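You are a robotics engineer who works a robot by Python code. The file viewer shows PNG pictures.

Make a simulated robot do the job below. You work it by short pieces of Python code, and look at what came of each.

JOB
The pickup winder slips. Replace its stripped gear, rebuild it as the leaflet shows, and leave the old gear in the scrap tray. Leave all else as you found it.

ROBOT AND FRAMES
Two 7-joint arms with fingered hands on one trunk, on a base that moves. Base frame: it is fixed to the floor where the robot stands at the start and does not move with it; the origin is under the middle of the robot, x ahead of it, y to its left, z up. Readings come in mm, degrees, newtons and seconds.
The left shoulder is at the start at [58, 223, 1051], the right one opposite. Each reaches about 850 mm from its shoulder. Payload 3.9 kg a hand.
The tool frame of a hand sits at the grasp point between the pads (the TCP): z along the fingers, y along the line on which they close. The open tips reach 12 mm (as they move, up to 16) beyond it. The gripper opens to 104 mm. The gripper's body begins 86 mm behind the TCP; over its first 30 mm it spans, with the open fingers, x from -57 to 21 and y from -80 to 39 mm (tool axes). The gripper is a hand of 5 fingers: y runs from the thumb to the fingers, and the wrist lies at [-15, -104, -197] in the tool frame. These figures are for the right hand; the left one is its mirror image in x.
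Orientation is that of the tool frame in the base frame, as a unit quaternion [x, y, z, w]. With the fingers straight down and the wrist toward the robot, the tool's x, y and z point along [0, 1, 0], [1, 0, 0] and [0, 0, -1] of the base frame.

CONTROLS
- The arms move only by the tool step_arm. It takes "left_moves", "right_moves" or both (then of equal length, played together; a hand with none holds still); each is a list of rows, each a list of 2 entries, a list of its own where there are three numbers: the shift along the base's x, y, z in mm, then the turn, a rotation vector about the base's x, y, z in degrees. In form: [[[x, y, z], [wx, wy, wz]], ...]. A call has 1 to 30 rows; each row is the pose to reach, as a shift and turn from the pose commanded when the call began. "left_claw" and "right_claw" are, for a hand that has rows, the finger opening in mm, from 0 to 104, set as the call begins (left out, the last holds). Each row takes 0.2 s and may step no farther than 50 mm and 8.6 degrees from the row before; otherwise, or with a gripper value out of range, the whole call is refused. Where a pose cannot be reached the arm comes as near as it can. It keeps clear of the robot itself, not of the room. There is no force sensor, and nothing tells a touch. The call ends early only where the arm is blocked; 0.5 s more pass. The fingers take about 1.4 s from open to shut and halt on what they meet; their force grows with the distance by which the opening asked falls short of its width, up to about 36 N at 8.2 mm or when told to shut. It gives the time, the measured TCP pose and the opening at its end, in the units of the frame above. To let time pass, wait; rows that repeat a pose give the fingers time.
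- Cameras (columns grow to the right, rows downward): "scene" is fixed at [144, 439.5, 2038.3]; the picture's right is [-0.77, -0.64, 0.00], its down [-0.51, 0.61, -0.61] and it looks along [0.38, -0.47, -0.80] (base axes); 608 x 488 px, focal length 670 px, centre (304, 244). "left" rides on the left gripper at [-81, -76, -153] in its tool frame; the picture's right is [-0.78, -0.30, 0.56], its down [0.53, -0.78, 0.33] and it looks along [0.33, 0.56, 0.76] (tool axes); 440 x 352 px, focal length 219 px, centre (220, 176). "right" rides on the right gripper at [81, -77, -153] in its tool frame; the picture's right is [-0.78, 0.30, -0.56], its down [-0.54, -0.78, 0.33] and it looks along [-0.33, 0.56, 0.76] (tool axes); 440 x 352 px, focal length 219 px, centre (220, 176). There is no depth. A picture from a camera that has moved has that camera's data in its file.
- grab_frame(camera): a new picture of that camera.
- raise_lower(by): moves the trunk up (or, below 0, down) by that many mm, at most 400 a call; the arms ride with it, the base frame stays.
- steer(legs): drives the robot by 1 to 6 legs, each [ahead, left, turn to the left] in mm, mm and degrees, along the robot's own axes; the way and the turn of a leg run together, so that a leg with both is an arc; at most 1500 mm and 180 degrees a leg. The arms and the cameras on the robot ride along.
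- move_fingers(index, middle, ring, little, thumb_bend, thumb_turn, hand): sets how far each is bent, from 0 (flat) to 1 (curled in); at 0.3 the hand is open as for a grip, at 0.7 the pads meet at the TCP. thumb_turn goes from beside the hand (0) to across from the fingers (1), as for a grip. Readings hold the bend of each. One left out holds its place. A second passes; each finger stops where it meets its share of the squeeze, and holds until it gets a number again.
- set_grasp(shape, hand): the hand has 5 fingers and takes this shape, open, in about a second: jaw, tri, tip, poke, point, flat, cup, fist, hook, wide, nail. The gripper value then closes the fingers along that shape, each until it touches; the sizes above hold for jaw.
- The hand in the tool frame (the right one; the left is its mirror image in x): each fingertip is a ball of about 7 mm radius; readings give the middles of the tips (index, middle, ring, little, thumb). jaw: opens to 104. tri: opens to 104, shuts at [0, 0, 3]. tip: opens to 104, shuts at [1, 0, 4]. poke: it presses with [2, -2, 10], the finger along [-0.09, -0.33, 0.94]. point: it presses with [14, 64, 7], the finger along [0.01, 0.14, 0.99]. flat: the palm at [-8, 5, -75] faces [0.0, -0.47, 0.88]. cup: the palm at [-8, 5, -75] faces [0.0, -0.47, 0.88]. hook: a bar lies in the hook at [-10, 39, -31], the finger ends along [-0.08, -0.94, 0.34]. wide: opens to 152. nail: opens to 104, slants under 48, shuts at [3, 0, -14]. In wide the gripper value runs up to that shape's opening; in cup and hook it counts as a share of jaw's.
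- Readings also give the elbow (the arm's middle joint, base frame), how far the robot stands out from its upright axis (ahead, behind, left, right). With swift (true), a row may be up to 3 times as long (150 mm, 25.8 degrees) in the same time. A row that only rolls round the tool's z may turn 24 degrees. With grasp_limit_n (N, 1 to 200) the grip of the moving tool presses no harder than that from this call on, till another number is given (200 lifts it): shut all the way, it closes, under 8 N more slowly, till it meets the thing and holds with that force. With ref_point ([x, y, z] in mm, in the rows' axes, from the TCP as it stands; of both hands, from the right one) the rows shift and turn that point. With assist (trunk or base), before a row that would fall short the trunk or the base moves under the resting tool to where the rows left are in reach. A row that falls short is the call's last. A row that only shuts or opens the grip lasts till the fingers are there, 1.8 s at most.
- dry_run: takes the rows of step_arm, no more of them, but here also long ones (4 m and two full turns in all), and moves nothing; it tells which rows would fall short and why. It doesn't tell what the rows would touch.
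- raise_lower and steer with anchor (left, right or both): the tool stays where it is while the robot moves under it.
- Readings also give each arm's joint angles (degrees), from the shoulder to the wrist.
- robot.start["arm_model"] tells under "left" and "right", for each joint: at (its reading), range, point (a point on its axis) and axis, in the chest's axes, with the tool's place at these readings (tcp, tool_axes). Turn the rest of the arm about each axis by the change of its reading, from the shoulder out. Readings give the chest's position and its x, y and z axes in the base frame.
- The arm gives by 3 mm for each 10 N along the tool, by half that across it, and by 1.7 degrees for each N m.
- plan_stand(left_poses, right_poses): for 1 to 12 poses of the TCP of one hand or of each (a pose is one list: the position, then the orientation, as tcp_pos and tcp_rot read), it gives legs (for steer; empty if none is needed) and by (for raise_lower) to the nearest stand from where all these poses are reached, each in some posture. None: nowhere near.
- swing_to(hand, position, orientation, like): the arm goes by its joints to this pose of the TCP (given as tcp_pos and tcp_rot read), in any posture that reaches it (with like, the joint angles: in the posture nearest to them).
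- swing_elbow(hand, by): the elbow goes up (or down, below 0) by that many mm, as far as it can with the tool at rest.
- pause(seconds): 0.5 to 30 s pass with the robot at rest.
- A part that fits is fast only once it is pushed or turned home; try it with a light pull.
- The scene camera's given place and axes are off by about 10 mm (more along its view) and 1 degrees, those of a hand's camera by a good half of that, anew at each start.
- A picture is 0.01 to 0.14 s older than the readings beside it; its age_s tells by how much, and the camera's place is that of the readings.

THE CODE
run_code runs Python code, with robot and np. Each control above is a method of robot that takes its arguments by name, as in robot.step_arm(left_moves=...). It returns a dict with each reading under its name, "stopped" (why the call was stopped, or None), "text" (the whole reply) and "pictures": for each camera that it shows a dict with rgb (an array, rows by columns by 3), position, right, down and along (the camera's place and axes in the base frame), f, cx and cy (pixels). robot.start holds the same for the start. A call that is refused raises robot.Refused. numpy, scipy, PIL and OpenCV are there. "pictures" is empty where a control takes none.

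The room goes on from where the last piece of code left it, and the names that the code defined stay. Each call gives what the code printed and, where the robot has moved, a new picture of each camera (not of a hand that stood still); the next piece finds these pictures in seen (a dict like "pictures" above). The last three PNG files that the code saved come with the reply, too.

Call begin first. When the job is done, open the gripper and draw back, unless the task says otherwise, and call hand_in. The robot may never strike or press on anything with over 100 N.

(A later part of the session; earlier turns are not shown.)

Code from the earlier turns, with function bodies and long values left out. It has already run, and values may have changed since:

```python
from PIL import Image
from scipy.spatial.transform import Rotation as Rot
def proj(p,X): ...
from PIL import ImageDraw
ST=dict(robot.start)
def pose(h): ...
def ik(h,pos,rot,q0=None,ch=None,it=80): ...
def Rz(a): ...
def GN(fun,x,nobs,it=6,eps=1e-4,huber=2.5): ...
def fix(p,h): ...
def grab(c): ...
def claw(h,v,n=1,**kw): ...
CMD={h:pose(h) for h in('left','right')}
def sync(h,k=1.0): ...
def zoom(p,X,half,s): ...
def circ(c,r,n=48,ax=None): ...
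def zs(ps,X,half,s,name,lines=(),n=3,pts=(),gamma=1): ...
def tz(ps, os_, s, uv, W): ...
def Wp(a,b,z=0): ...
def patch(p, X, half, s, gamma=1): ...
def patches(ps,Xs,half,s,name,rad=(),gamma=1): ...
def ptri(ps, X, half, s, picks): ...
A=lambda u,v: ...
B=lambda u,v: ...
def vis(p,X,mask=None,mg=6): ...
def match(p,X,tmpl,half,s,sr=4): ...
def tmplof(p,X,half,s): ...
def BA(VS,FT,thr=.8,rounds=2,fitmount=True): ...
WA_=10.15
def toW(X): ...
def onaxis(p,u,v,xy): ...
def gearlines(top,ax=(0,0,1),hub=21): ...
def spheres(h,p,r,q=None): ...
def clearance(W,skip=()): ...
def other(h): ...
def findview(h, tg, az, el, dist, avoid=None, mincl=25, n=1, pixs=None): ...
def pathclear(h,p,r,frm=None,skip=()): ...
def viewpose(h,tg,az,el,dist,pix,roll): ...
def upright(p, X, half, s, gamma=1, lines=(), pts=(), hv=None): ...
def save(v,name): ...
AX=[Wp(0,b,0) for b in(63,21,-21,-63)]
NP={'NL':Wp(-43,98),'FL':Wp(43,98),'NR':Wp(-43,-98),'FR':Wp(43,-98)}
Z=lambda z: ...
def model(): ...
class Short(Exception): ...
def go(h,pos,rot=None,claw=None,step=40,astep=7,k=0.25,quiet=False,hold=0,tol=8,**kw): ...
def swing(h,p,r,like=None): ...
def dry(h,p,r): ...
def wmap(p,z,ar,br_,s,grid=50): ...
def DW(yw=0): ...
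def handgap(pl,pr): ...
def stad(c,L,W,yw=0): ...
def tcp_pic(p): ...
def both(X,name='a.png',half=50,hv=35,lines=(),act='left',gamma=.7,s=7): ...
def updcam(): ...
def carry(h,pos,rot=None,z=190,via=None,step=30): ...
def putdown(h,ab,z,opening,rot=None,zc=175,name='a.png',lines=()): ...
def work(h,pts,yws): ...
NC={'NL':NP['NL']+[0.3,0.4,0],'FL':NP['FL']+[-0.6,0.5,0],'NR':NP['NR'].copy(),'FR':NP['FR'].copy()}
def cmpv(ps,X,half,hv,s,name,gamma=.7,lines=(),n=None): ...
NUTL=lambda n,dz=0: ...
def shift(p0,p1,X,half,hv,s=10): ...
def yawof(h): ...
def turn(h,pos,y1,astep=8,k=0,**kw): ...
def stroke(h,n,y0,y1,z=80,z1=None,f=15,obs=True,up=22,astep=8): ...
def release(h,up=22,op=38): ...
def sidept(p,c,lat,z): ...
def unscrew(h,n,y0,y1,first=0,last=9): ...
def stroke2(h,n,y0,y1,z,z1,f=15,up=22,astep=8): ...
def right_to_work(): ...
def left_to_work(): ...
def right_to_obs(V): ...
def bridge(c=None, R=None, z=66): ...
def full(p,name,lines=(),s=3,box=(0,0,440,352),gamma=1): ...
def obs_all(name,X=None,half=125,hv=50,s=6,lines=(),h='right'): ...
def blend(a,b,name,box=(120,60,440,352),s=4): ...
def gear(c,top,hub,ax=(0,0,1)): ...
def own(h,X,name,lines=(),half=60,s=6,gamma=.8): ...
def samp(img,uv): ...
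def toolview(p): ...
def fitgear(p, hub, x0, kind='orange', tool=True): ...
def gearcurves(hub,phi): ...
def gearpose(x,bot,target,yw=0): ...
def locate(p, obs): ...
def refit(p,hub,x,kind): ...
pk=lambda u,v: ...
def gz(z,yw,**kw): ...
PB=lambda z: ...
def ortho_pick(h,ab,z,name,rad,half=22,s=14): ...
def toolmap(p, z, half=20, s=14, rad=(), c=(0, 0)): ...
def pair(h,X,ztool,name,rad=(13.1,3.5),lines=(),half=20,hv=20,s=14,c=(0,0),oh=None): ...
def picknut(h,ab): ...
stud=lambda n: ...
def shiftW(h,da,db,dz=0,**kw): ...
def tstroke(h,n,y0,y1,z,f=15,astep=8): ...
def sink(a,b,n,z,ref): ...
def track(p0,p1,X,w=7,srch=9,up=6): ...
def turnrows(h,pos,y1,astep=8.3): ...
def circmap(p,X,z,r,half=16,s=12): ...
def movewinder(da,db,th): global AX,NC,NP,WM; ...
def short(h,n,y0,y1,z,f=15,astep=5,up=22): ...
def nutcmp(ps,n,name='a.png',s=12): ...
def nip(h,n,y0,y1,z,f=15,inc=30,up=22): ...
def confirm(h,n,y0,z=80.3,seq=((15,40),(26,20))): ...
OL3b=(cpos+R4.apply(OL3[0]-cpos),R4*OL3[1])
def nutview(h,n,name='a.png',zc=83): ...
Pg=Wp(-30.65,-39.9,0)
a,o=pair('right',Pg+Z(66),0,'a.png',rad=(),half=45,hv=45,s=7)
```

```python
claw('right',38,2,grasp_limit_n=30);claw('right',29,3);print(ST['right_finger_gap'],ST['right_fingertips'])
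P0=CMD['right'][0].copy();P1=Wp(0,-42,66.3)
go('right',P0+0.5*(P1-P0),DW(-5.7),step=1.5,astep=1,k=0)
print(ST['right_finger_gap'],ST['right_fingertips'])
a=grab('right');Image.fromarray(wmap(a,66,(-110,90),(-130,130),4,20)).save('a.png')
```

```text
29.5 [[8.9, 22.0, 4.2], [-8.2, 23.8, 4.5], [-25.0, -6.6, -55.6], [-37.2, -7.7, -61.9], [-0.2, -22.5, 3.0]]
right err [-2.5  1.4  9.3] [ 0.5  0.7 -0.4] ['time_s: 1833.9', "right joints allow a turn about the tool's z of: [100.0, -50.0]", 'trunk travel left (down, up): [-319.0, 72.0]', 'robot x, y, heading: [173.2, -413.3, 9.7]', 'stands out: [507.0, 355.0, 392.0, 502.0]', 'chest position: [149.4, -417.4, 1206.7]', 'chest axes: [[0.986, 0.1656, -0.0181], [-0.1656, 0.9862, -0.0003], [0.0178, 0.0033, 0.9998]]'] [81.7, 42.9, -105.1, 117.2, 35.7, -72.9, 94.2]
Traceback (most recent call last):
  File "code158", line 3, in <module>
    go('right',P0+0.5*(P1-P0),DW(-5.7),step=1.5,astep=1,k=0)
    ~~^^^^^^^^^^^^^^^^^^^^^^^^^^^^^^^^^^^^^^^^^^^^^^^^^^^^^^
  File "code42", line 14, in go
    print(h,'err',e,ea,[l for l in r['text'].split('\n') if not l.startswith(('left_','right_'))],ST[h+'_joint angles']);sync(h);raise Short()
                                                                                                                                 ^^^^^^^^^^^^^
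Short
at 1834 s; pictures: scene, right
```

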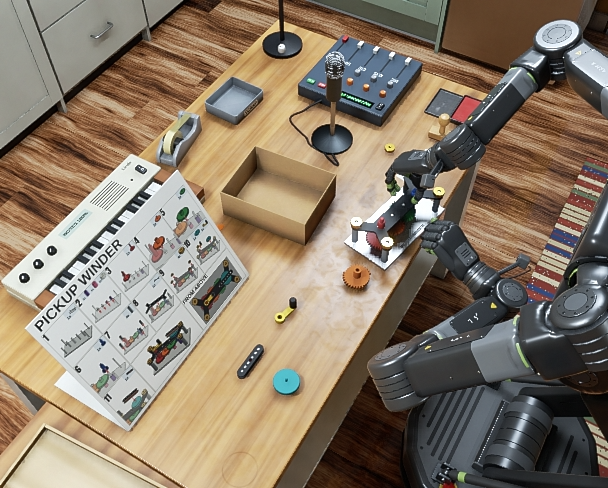

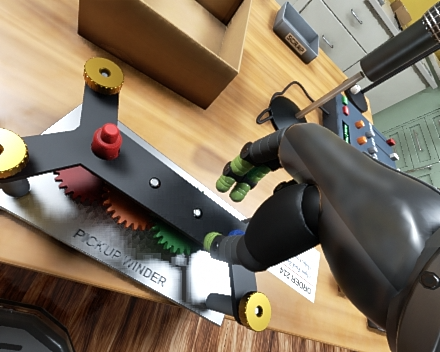

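```python
CMD['right']=(P0+0.5*(P1-P0),DW(-5.7))
print(ST['right_finger_gap'],ST['right_fingertips'])
a,o=pair('right',Pg+Z(66),0,'a.png',rad=(),half=45,hv=45,s=7)
Image.fromarray(wmap(a,66,(-110,90),(-130,130),4,20)).save('b.png')
```

```text
34.1 [[8.9, 22.0, 4.2], [-7.9, 23.1, 3.8], [-25.0, -6.6, -55.6], [-37.2, -7.7, -61.9], [-0.1, -28.8, 2.3]]
a.png cmd [-15.3 -41.1  66.3] pic-cmd [-4.2  1.7  9.2] gap 34.1 [22.0, 23.1, -28.8]
at 1834 s; pictures: a.png, b.png
```

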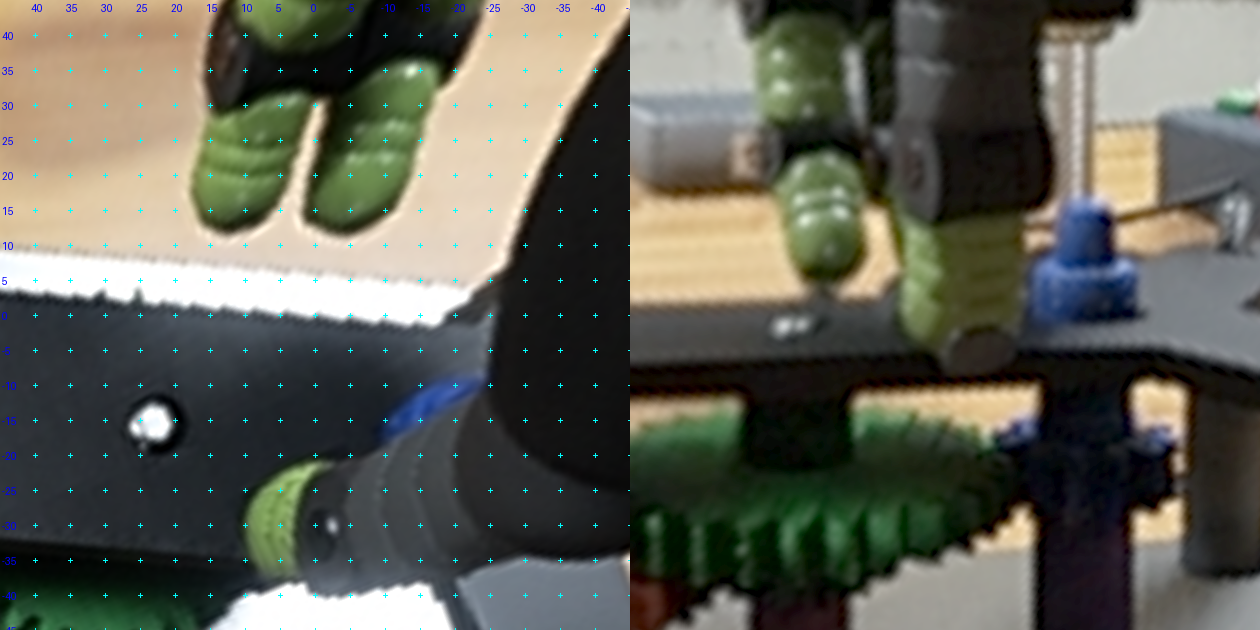

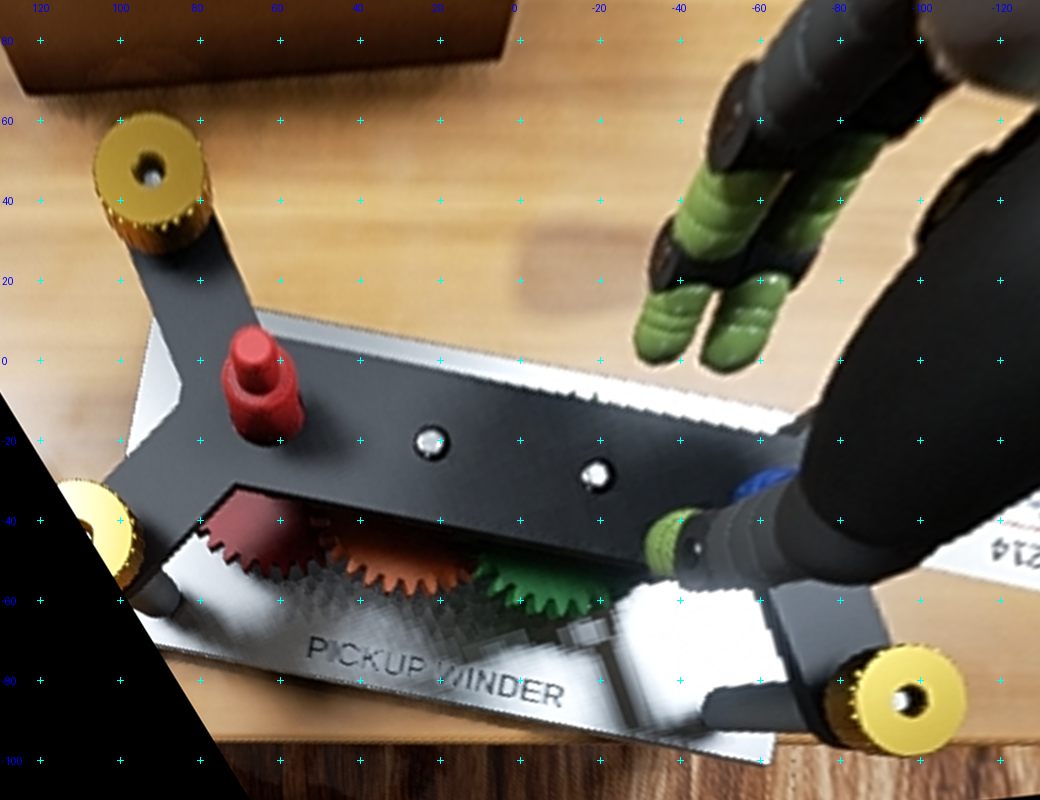

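```python
shiftW('right',-4,0,14,tol=15,step=7)
claw('right',56,1)
go('right',Wp(-25,-45,140),DW(-5),step=20)
UR=[]
for w in [(-30,-110,150)]:
    go('right',Wp(*w),DW(0),step=20,quiet=True);UR.append(grab('right'))
Image.fromarray(wmap(UR[0],66,(-120,80),(-140,130),4,20)).save('a.png')
def PW(yaw,pitch): return Rz(WA_+yaw)*Rot.from_rotvec([0,-pitch,0],degrees=True)*Rz(-WA_)*DW(0)
print(Rz(-WA_).apply(PW(-15,45).apply([0,0,1])))
for d in ([-40,30,0],[-40,100,30],[-30,150,40]):
    pl=(OL3b[0]+Rz(WA_).apply(d),OL3b[1])
    print(d,[round(handgap(pl,(Wp(*w),PW(-15,45))),1) for w in ((-125,-75,42),(-60,-93,42),(-125,-75,130))],dry('left',*pl))
print(ik('right',Wp(-125,-75,42),PW(-15,45)),ik('right',Wp(-60,-93,42),PW(-15,45)))
```

```text
right W [-25.3 -45.2 138.5] err [-0.2 -0.2 -1.5] ang [ 0.  -0.3 -0.2] gap 54.5 q [  89   46 -102  124   43  -78   91]
[ 0.7 -0.2 -0.7]
[-40, 30, 0] [np.float64(-11.3), np.float64(15.9), np.float64(14.9)] True
[-40, 100, 30] [np.float64(39.3), np.float64(82.9), np.float64(23.9)] True
[-30, 150, 40] [np.float64(80.1), np.float64(120.0), np.float64(62.6)] True
(array([ -5.9,  38.7, -57.5, 124.7, -69.1, -78. ,  91. ]), np.float64(3.410605131648481e-13), np.float64(1.8299094846425724e-14), np.float64(19.28986813210642)) (array([  7.8,  41.8, -60.6, 119.4, -57.6, -77.5,  93.6]), np.float64(2.784747428885542e-13), np.float64(2.800325863265204e-14), np.float64(24.635793454333893))
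at 1839 s; pictures: scene, right, a.png
```

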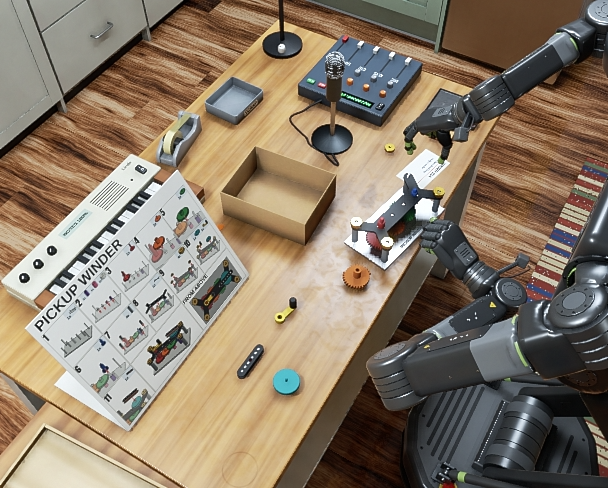

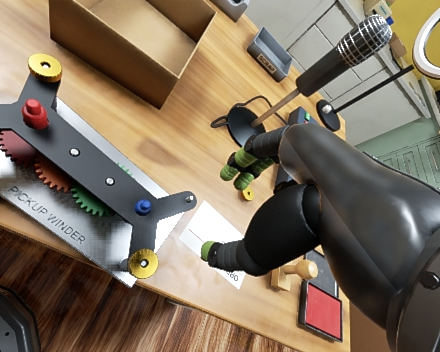

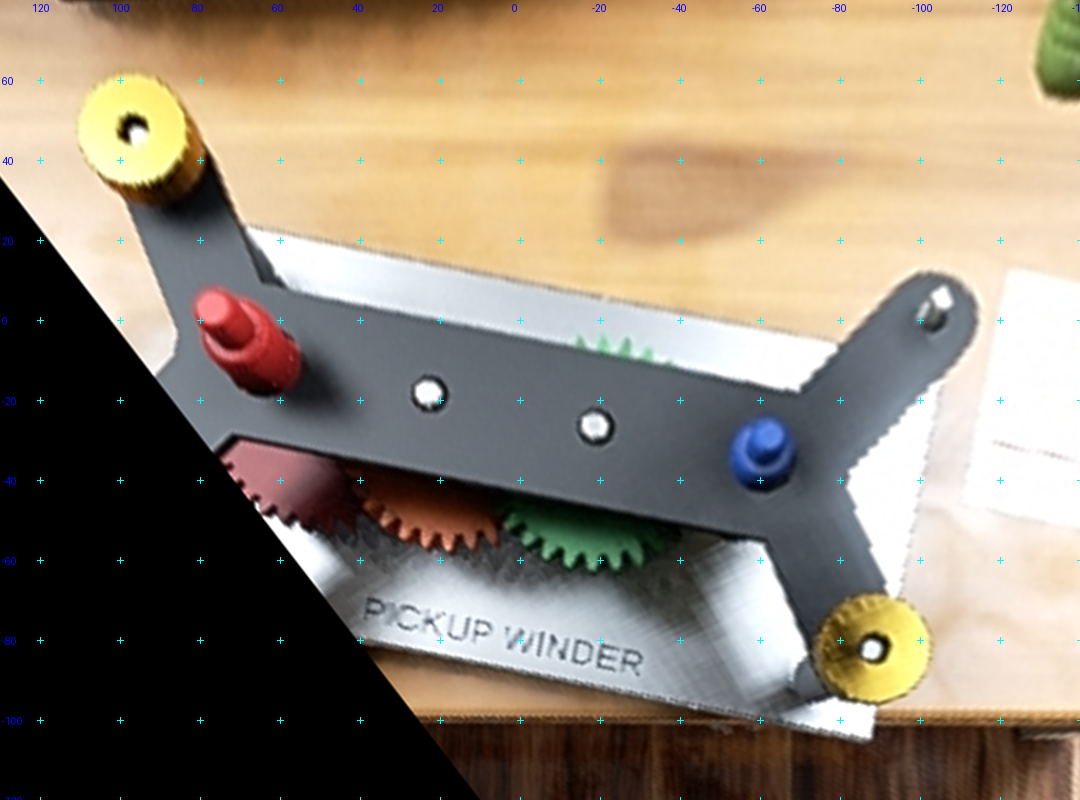

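```python
go('left',CMD['left'][0]+Z(40),step=20,quiet=True)
go('left',OL3b[0]+Rz(WA_).apply([-30,150,40]),step=30,quiet=True)
RP=PW(-15,45);dirp=np.array([np.cos(np.radians(-15)),np.sin(np.radians(-15))]);post=np.array([-83,-85.8])
st=post-48*dirp
claw('right',4,2)
print(dry('right',Wp(*st,150),RP));go('right',Wp(*st,150),RP,step=20,astep=5)
print(dry('right',Wp(*st,42),RP));go('right',Wp(*st,42),RP,step=15)
a=grab('right');o=grab('left');print(ST['right_fingertips'],ST['right_elbow'])
Image.fromarray(np.hstack([upright(p,Wp(*post,45)-Rz(WA_).apply([20,-5,0]),60,5,gamma=.7,hv=55)['rgb'] for p in (a,o)])).save('a.png')
```

```text
right hand would fall short: row 4, 5, 6, 7 (row 4: joint 4 at its end (1 is at the shoulder); short by 12.0 mm and 5.0 degrees; the last pose is in reach with the trunk moved by 50.0 mm; with assist the robot looks for a place from which the rows are in reach)
False
right err [57.6 -9.7  0.1] [-1.2 24.2  7.6] ['time_s: 1845.7', 'right hand out of reach, approached as far as the arm can: row 5 (row 5: joint 4 at its end (1 is at the shoulder); short by 5.0 mm and 2.0 degrees)', "right joints allow a turn about the tool's z of: [30.0, -80.0]", 'trunk travel left (down, up): [-319.0, 72.0]', 'robot x, y, heading: [173.2, -413.3, 9.7]', 'stands out: [428.0, 355.0, 519.0, 558.0]', 'chest position: [152.5, -417.9, 1205.3]', 'chest axes: [[0.986, 0.1656, -0.0205], [-0.1657, 0.9862, -0.0001], [0.0202, 0.0035, 0.9998]]'] [81.1, 57.3, -108.7, 143.8, 7.3, -90.1, 101.4]
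Traceback (most recent call last):
  File "code161", line 6, in <module>
    print(dry('right',Wp(*st,150),RP));go('right',Wp(*st,150),RP,step=20,astep=5)
                                       ~~^^^^^^^^^^^^^^^^^^^^^^^^^^^^^^^^^^^^^^^^
  File "code42", line 14, in go
    print(h,'err',e,ea,[l for l in r['text'].split('\n') if not l.startswith(('left_','right_'))],ST[h+'_joint angles']);sync(h);raise Short()
                                                                                                                                 ^^^^^^^^^^^^^
Short
at 1846 s; pictures: scene, right, left
```

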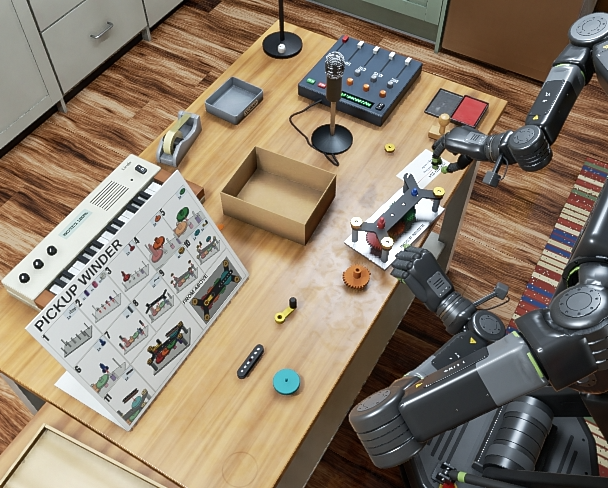

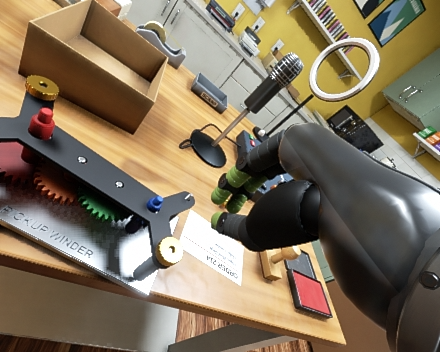

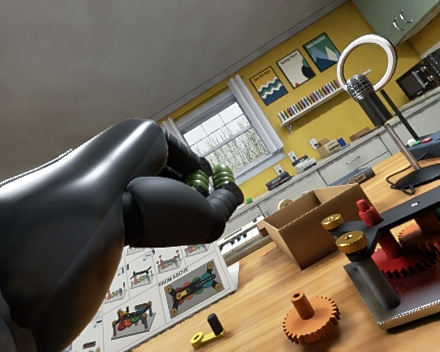

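```python
print(toW(CMD['right'][0]))
for w,pt in (((-90,-88,120),15),((-132,-73,105),12),((-134,-72,60),30),((st[0],st[1],42),45)):
    assert dry('right',Wp(*w),PW(-15,pt));go('right',Wp(*w),PW(-15,pt),step=12,astep=4)
a=grab('right');o=grab('left');print(ST['right_fingertips'],ST['right_elbow'])
Image.fromarray(np.hstack([upright(p,Wp(*post,45)-Rz(WA_).apply([20,-5,0]),60,5,gamma=.7,hv=55)['rgb'] for p in (a,o)])).save('a.png')
```

```text
[-74.4 -93.1 150.1]
right W [-91.1 -87.8 121.4] err [-1.1 -0.   1.4] ang [ 0.2 -0.2 -0. ] gap 2.5 q [  76   52 -106  142   12  -98  109]
right hand would fall short: row 2 (row 2: joint 4 at its end (1 is at the shoulder); short by 21.0 mm and 1.0 degrees; the last pose is in reach with the trunk moved by 50.0 mm; with assist the robot looks for a place from which the rows are in reach)
Traceback (most recent call last):
  File "code162", line 3, in <module>
    assert dry('right',Wp(*w),PW(-15,pt));go('right',Wp(*w),PW(-15,pt),step=12,astep=4)
           ~~~^^^^^^^^^^^^^^^^^^^^^^^^^^^
AssertionError
at 1847 s; pictures: scene, right
```

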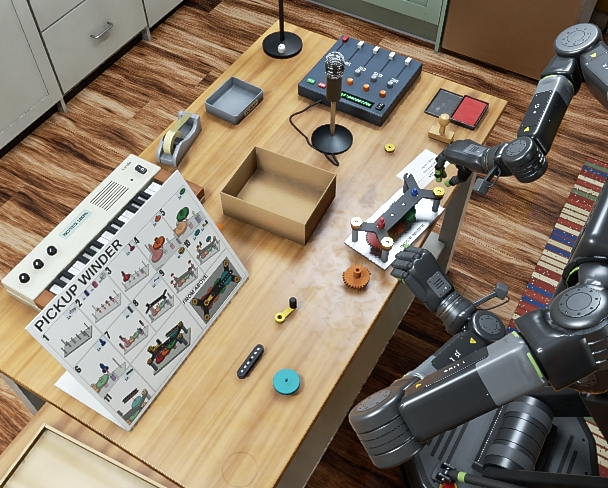

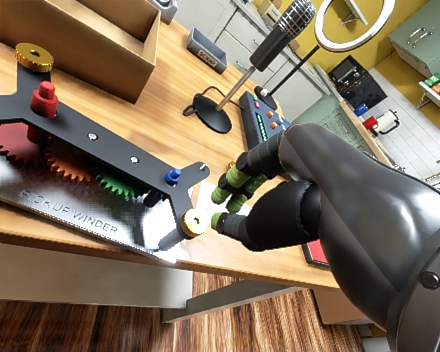

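```python
for a_,b_,z in ((-90,-88,120),(-100,-84,108),(-115,-78,100),(-128,-74,85),(-130,-73,65),(-129,-73,42)):
    print((a_,b_,z),[(pt,int(ik('right',Wp(a_,b_,z),PW(-15,pt))[0][3]),int(ik('right',Wp(a_,b_,z),PW(-15,pt))[1])) for pt in (0,15,30,45,55,65)])
```

```text
(-90, -88, 120) [(0, 136, 0), (15, 141, 0), (30, 141, 0), (45, 135, 0), (55, 130, 0), (65, 123, 0)]
(-100, -84, 108) [(0, 136, 0), (15, 141, 0), (30, 140, 0), (45, 134, 0), (55, 128, 0), (65, 121, 0)]
(-115, -78, 100) [(0, 138, 0), (15, 142, 0), (30, 141, 0), (45, 134, 0), (55, 128, 0), (65, 120, 0)]
(-128, -74, 85) [(0, 139, 0), (15, 142, 0), (30, 140, 0), (45, 132, 0), (55, 126, 0), (65, 118, 0)]
(-130, -73, 65) [(0, 137, 0), (15, 140, 0), (30, 136, 0), (45, 129, 0), (55, 122, 0), (65, 114, 0)]
(-129, -73, 42) [(0, 135, 0), (15, 136, 0), (30, 132, 0), (45, 124, 0), (55, 117, 0), (65, 109, 0)]
at 1847 s; pictures: none, as the robot has not moved
```

```python
for w,pt in (((-78,-90,118),15),((-78,-90,118),50),((-132,-73,105),52),((-134,-72,65),50),((st[0],st[1],42),45)):
    assert dry('right',Wp(*w),PW(-15,pt));go('right',Wp(*w),PW(-15,pt),step=12,astep=5)
a=grab('right');o=grab('left');print(ST['right_fingertips'],ST['right_elbow'])
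Image.fromarray(np.hstack([upright(p,Wp(*post,45)-Rz(WA_).apply([20,-5,0]),60,5,gamma=.7,hv=55)['rgb'] for p in (a,o)])).save('a.png')
```

```text
right W [-77.5 -91.6 117.1] err [ 0.8 -1.5 -0.9] ang [-0.  -0.1  0.1] gap 2.5 q [  76   52 -106  139   13  -95  108]
right W [-79.  -89.7 117.3] err [-1.1  0.1 -0.7] ang [ 0.1 -0.   0.2] gap 2.5 q [  57   45 -116  132  -43 -113  108]
right W [-132.7  -73.5  105.5] err [-0.6 -0.6  0.5] ang [-0.1 -0.1  0. ] gap 2.5 q [  40   44 -109  133  -60 -115   99]
right W [-133.8  -71.9   64.7] err [ 0.2  0.2 -0.3] ang [-0.2  0.   0. ] gap 2.5 q [  31   43 -102  126  -62 -109  102]
right W [-129.9  -72.3   42.1] err [-0.7  0.9  0.1] ang [-0. -0.  0.] gap 2.5 q [  28   44  -97  125  -57 -104  103]
[[9.1, 9.7, 3.7], [-8.3, 9.9, 3.8], [-25.0, -6.6, -55.6], [-37.2, -7.7, -61.9], [0.5, -10.5, 3.4]] [372.2, -824.0, 983.4]
at 1853 s; pictures: scene, right, a.png
```

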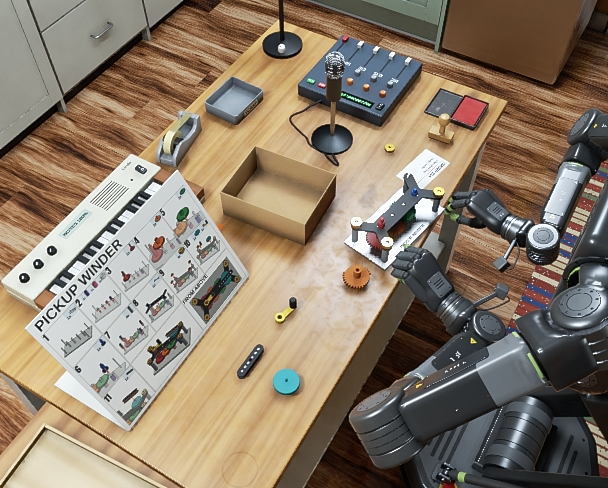

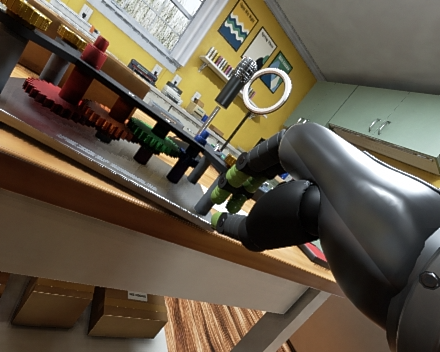

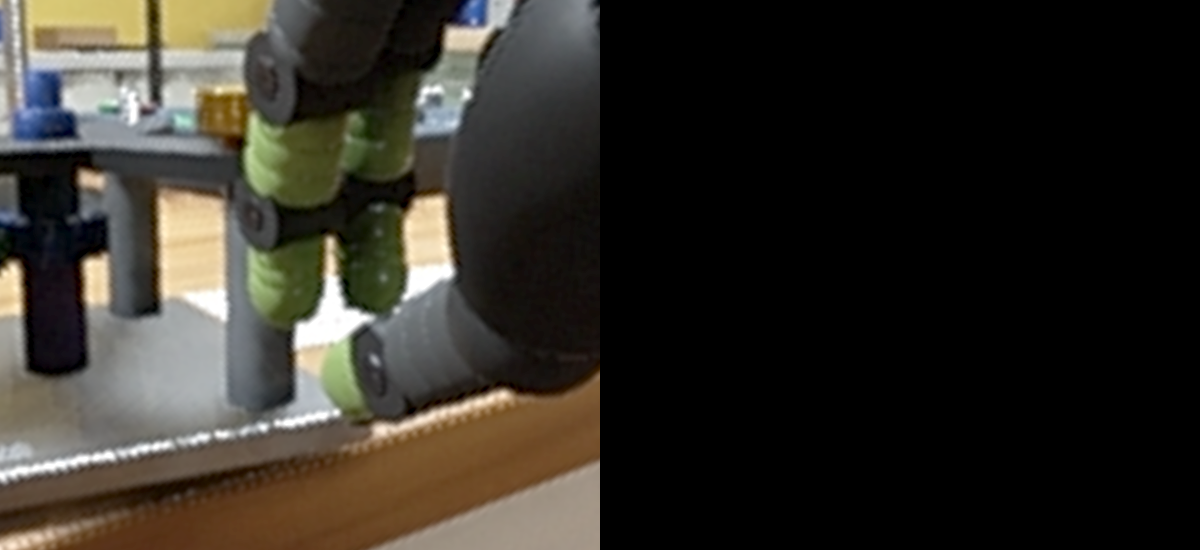

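```python
def pushto(frac,dist):
    yaw=-20+10*frac;d=np.array([np.cos(np.radians(yaw)),np.sin(np.radians(yaw))])
    pp=post+frac*(np.array([-43,-98])-post)
    go('right',Wp(*(pp-dist*d),42),PW(yaw,45),step=1.5,astep=2,k=0,quiet=True,tol=20)
    print(frac,dist,'err',Rz(-WA_).apply(pose('right')[0]-CMD['right'][0]),np.array(ST['right_fingertips'])[[0,1,4]].tolist())
    return grab('right')
PS=[pushto(0,38),pushto(0,28),pushto(0.15,26),pushto(0.3,26)]
Image.fromarray(np.hstack([upright(p,Wp(-70,-75,50),50,4,gamma=.7,hv=50,lines=[np.array([Wp(*post,10),Wp(*post,90)])])['rgb'] for p in PS])).save('a.png')
```

```text
0 38 err [ 0.1  0.1 -1. ] [[9.1, 9.7, 3.7], [-8.3, 9.9, 3.8], [0.5, -10.5, 3.4]]
0 28 err [-2.9  1.1  1. ] [[9.1, 9.7, 3.7], [-9.7, 8.5, 3.5], [0.5, -10.5, 3.4]]
0.15 26 err [-4.1  0.6  3. ] [[9.1, 9.7, 3.7], [-9.2, 5.7, 2.5], [0.5, -10.5, 3.4]]
0.3 26 err [-5.2  1.9  3.6] [[9.1, 9.7, 3.7], [-9.2, 5.7, 2.5], [0.5, -10.5, 3.4]]
at 1860 s; pictures: scene, right, a.png
```

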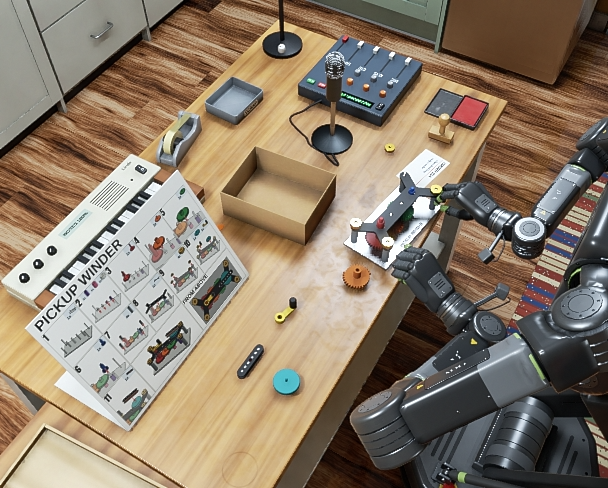

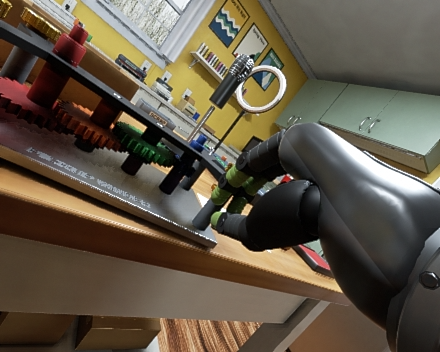

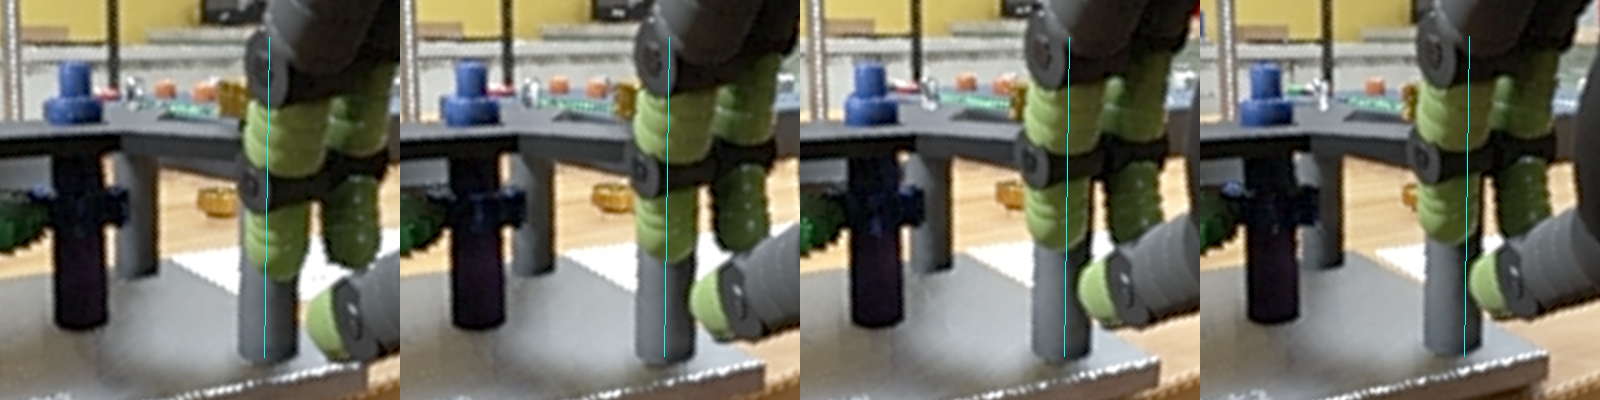

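```python
sc0=grab('scene')
PS=[PS[-1],pushto(0.5,26)]
sc1=grab('scene')
Image.fromarray(np.hstack([np.array(Image.fromarray(s['rgb'][160:230,395:475]).resize((800,700),Image.LANCZOS)) for s in (sc0,sc1)])).save('b.png')
def wlines(ca,cb,th):
    f=lambda a,b,z:Wp(*(Rz(th).apply([a,b,z])+np.array([ca,cb,0])))
    L=[np.array([f(a,b,12),f(a,b,80)]) for a in(-43,43) for b in(-98,98)]+[np.array([f(0,b,12),f(0,b,95)]) for b in(63,21,-21,-63)]
    return L
p=PS[-1];im=Image.fromarray(p['rgb']).resize((1320,1056),Image.LANCZOS);d=ImageDraw.Draw(im)
for L_,col in ((wlines(-22.35,1.3,-11.4),'red'),(wlines(0,0,0),'cyan')):
    for l in L_: d.line([tuple(x) for x in proj(p,l)*3],fill=col)
im.crop((0,100,900,900)).save('a.png')
```

```text
0.5 26 err [-4.5  0.5  5. ] [[9.1, 9.7, 3.7], [-9.2, 5.7, 2.5], [0.5, -10.5, 3.4]]
at 1862 s; pictures: scene, right, b.png, a.png
```

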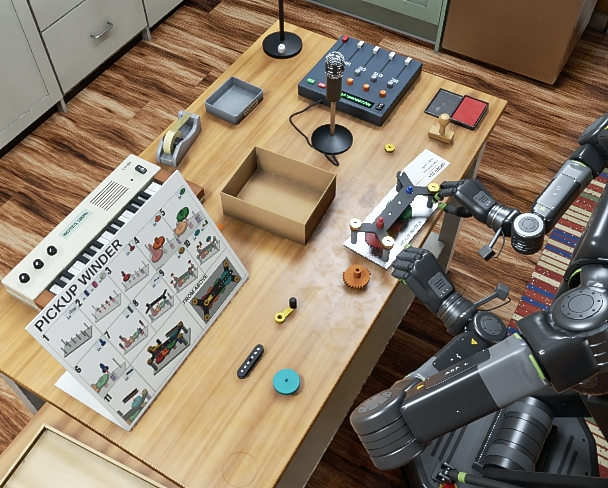

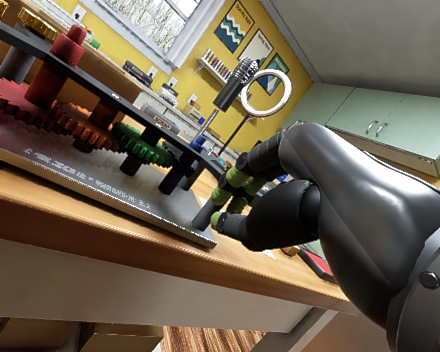

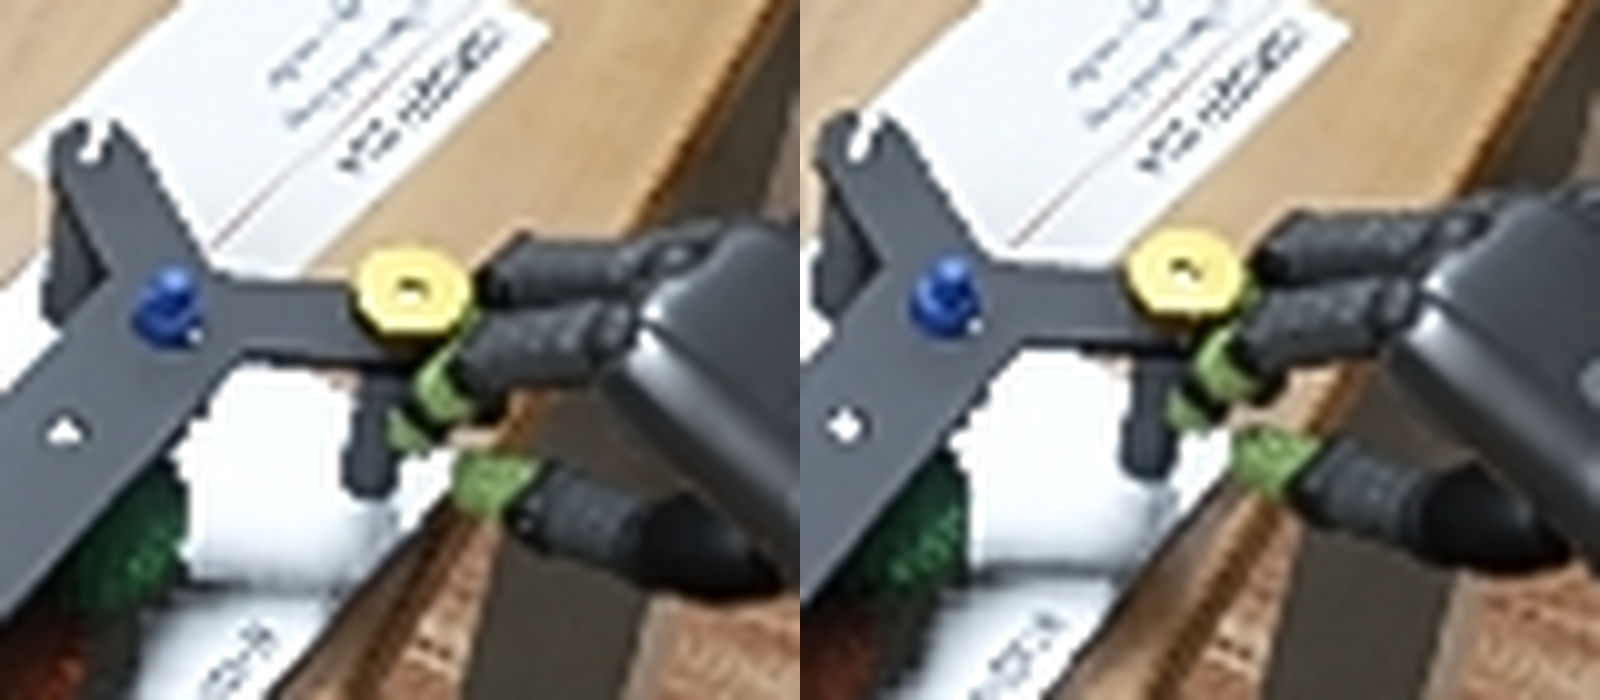

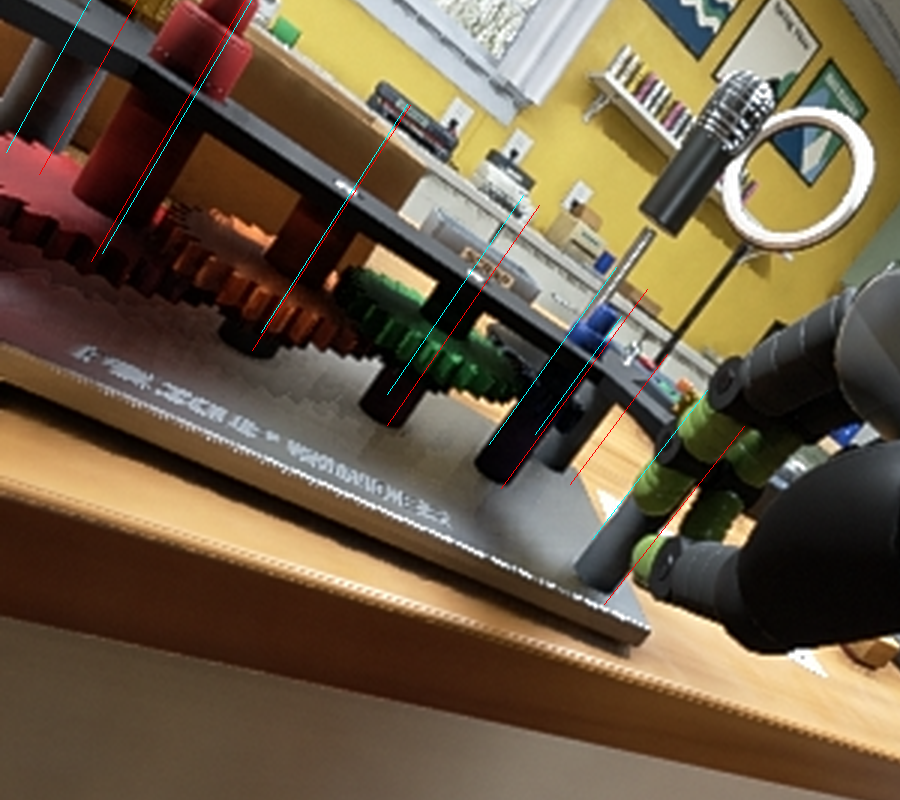

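```python
for fr in (0.7,0.88,1.05):
    p=pushto(fr,26)
    assert np.linalg.norm(pose('right')[0]-CMD['right'][0])<10.5
im=Image.fromarray(p['rgb']).resize((1320,1056),Image.LANCZOS);d=ImageDraw.Draw(im)
for l in wlines(0,0,0): d.line([tuple(x) for x in proj(p,l)*3],fill='cyan')
im.crop((0,100,900,900)).save('a.png')
```

```text
0.7 26 err [-3.8  0.8  4.8] [[9.1, 9.7, 3.7], [-9.1, 5.7, 1.7], [0.5, -10.5, 3.4]]
0.88 26 err [-3.8  0.3  3. ] [[9.1, 9.7, 3.7], [-9.1, 5.7, 1.7], [0.5, -10.5, 3.4]]
1.05 26 err [-3.9 -0.3  3.6] [[9.1, 9.7, 3.7], [-9.1, 5.7, 1.7], [0.5, -10.5, 3.4]]
at 1867 s; pictures: scene, right, a.png
```

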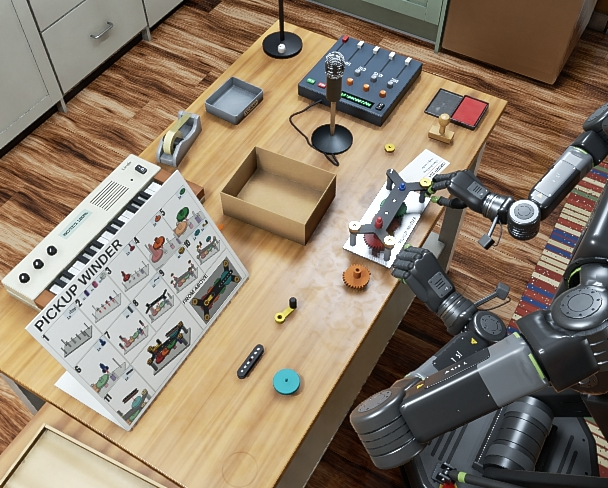

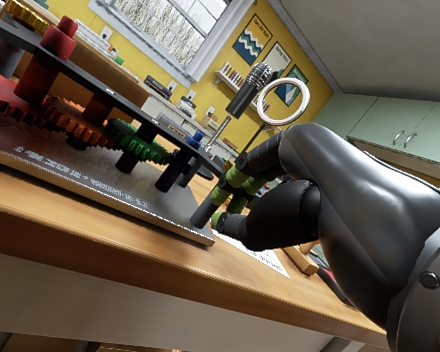

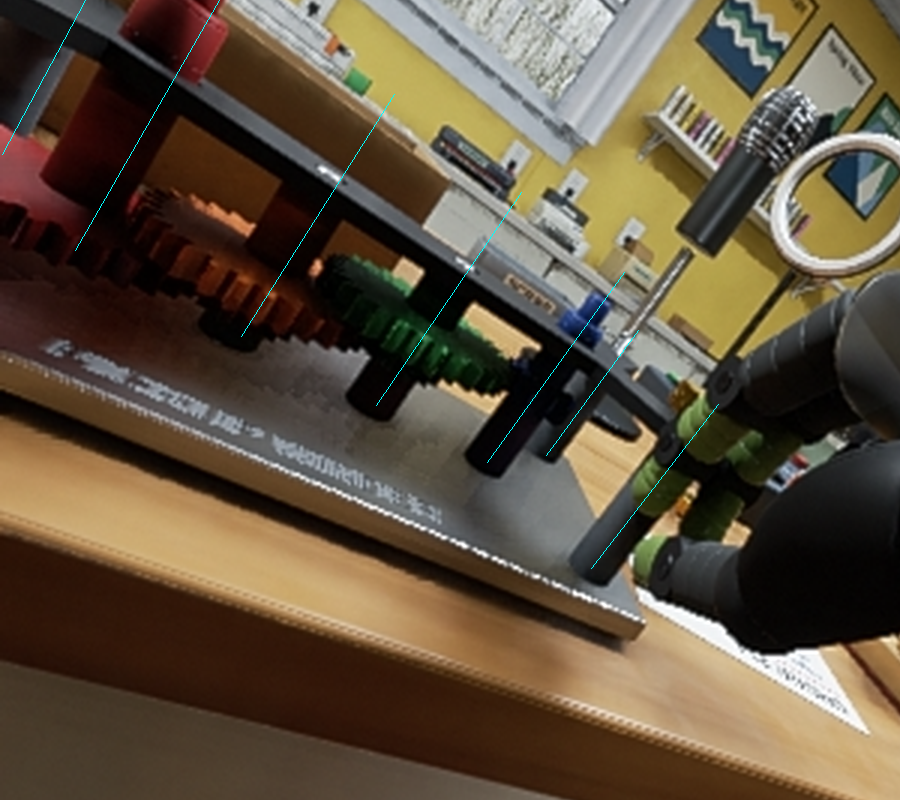

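```python
go('right',Wp(-100,-92,44),PW(-12,46),step=6,quiet=True)
for w,yw,pt in (((-100,-92,110),-12,50),((-60,-100,122),-10,45),((-30,-110,135),0,0)):
    assert dry('right',Wp(*w),PW(yw,pt));go('right',Wp(*w),PW(yw,pt),step=15,astep=5)
claw('right',38,2)
UR=[]
for w in [(0,-125,135),(15,-100,135),(-5,-80,140),(10,-40,150)]:
    go('right',Wp(*w),DW(0),step=20,quiet=True);UR.append(grab('right'))
items=[(Wp(-43,-98),79,[13.2,3.3]),(Wp(43,-98),66,[11,3.3]),(Wp(0,-21),66,[3.3]),(Wp(0,21),66,[3.3]),(Wp(43,98),79,[13.2,3.3])]
Image.fromarray(np.vstack([np.hstack([circmap(u,X,z,r,half=17,s=10) for X,z,r in items]) for u in UR])).save('a.png')
```

```text
right W [-99.9 -91.3 110.3] err [0.  0.7 0.3] ang [ 0.2  0.1 -0. ] gap 2.5 q [ 22  51 -81 134 -59 -93  95]
right W [ -61.  -101.   121.2] err [-0.8 -1.2 -0.8] ang [-0.2 -0.   0.1] gap 2.5 q [ 29  55 -77 134 -44 -86  93]
right W [ -28.5 -110.1  135.3] err [1.4 0.2 0.3] ang [-0.1  0.2 -0. ] gap 2.5 q [ 55  57 -62 125  40 -80  62]
at 1879 s; pictures: scene, right, a.png
```

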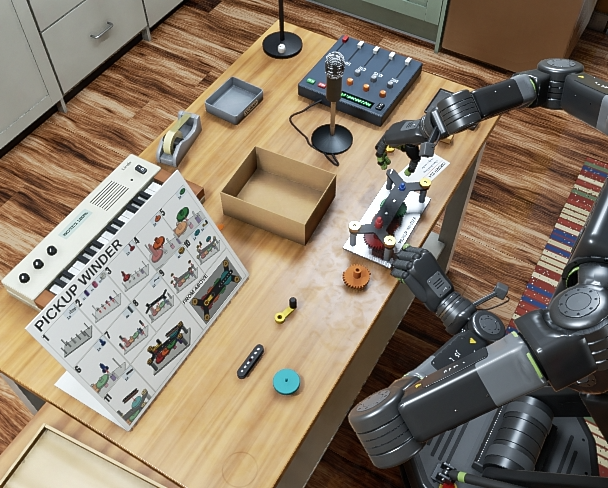

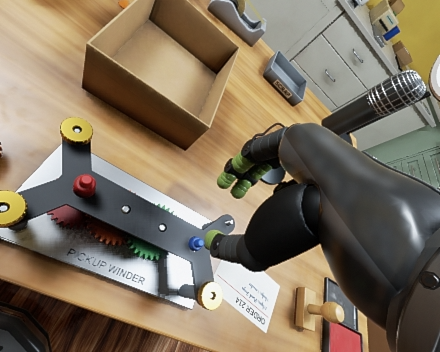

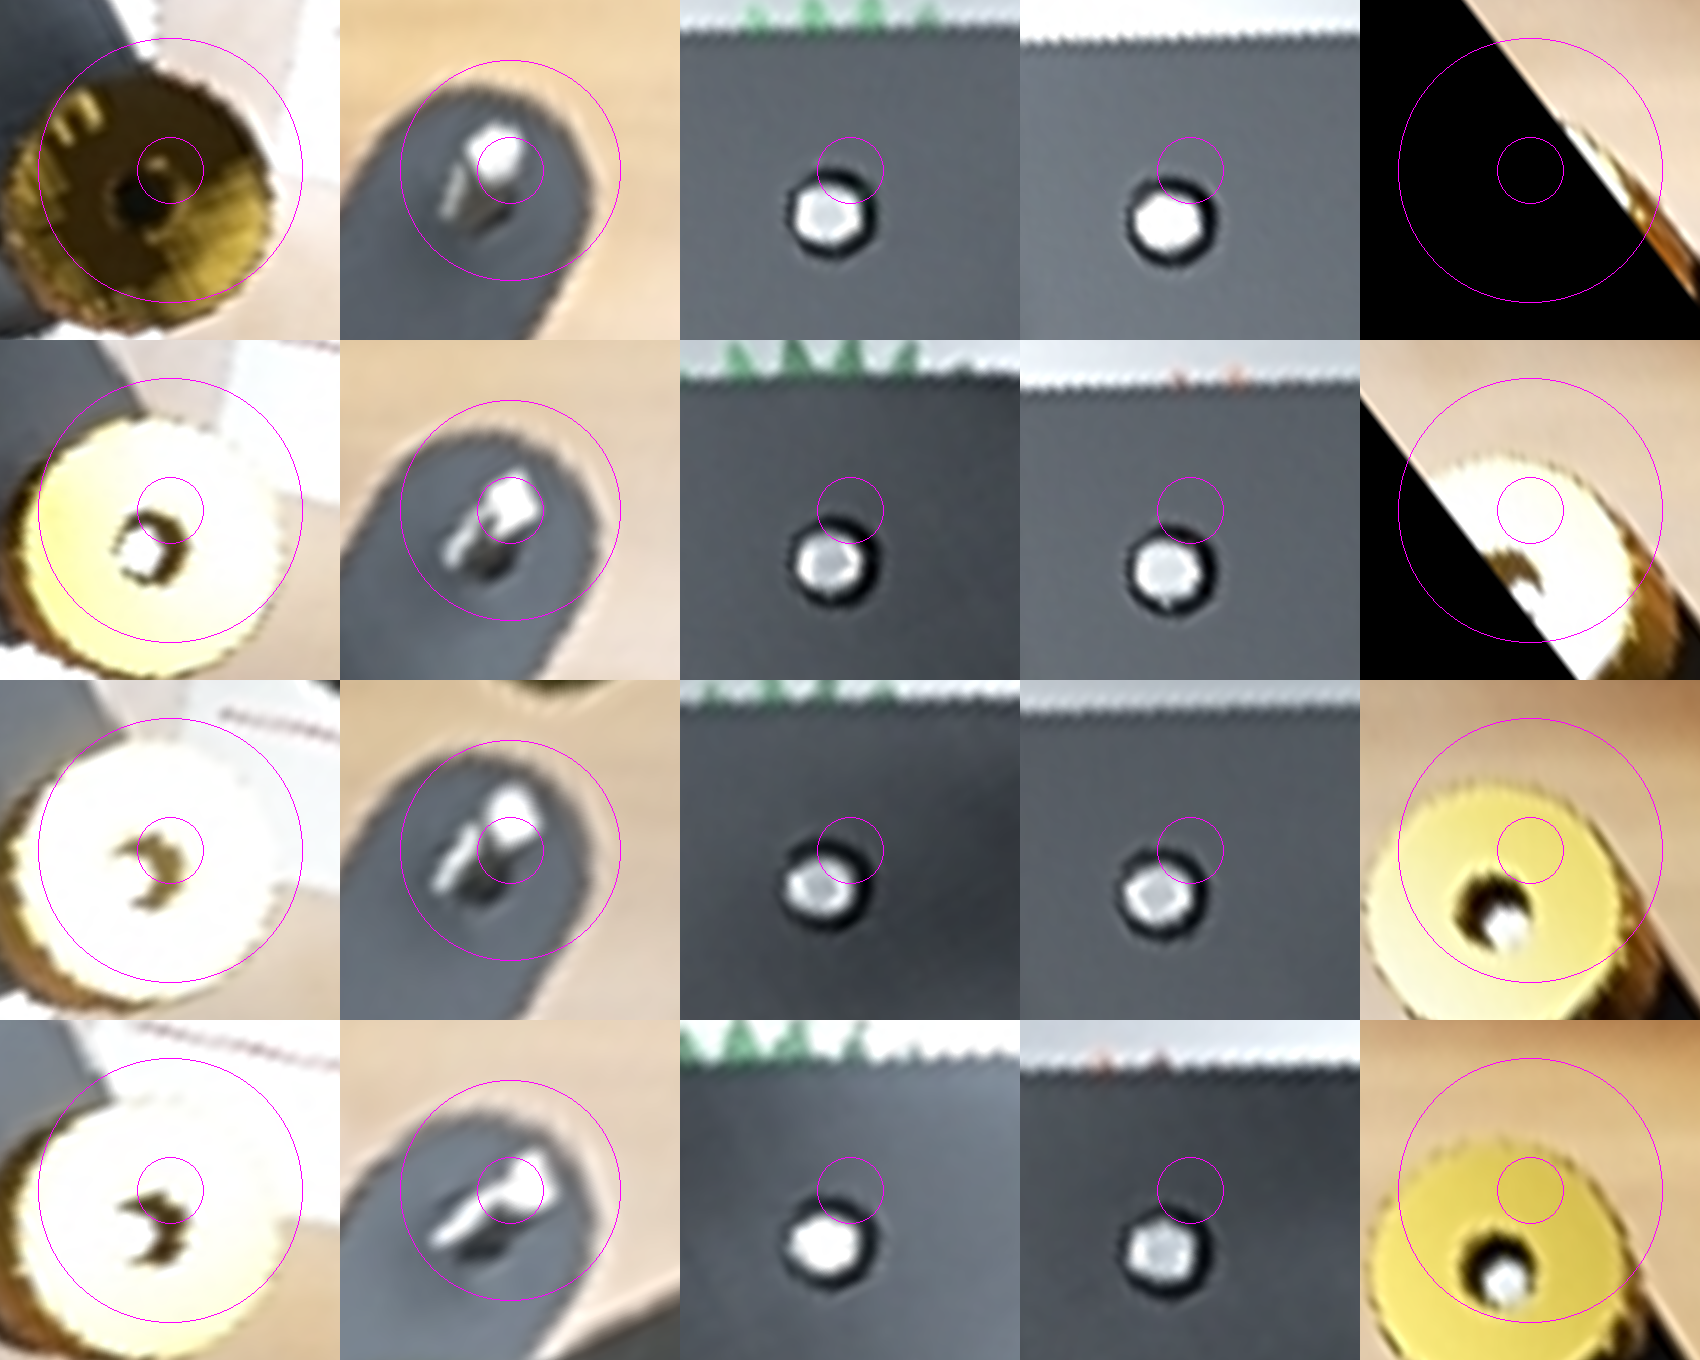

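```python
def setwinder(ca,cb,th):
    global WPOSE
    WPOSE=(ca,cb,th);f=lambda a,b:Wp(*(Rz(th).apply([a,b,0])+np.array([ca,cb,0])))
    AX[:]=[f(0,b) for b in(63,21,-21,-63)]
    for k,(a_,b_) in {'NL':(-43,98),'FL':(43,98),'NR':(-43,-98),'FR':(43,-98)}.items(): NC[k]=f(a_,b_);NP[k]=f(a_,b_)
setwinder(-5.1,2.65,1.2);print({k:toW(v) for k,v in NC.items()})
go('right',Wp(100,-221,135),DW(0),step=25,quiet=True)
go('left',OL3b[0]+Rz(WA_).apply([-5,0,40]),step=30,quiet=True);go('left',OL3b[0]+Rz(WA_).apply([-5,0,0]),step=15)
print(pathclear('right',Wp(100,-221.5,13),DW(0)))
go('right',Wp(100,-221.5,48),DW(0),step=20)
q=ortho_pick('right',(100,-221.5),13.2,'a.png',[13.1,3.3])
```

```text
{'NL': array([-50.1,  99.7,   0. ]), 'FL': array([ 35.8, 101.5,   0. ]), 'NR': array([-46. , -96.2,   0. ]), 'FR': array([ 39.9, -94.4,   0. ])}
left W [-75.8  43.5 121.5] err [-0.4  0.2 -0.4] ang [ 0.  -0.   0.1] gap 0.0 q [  51   17 -111  112  -58  -93  102]
(np.float64(0.5), 'stamp')
right W [  98.1 -221.9   47.5] err [-1.8 -0.7 -0.5] ang [ 0.1 -0.1  0.2] gap 38.1 q [ 53  52 -62  86  47 -53  36]
at 1886 s; pictures: scene, right, left, a.png
```

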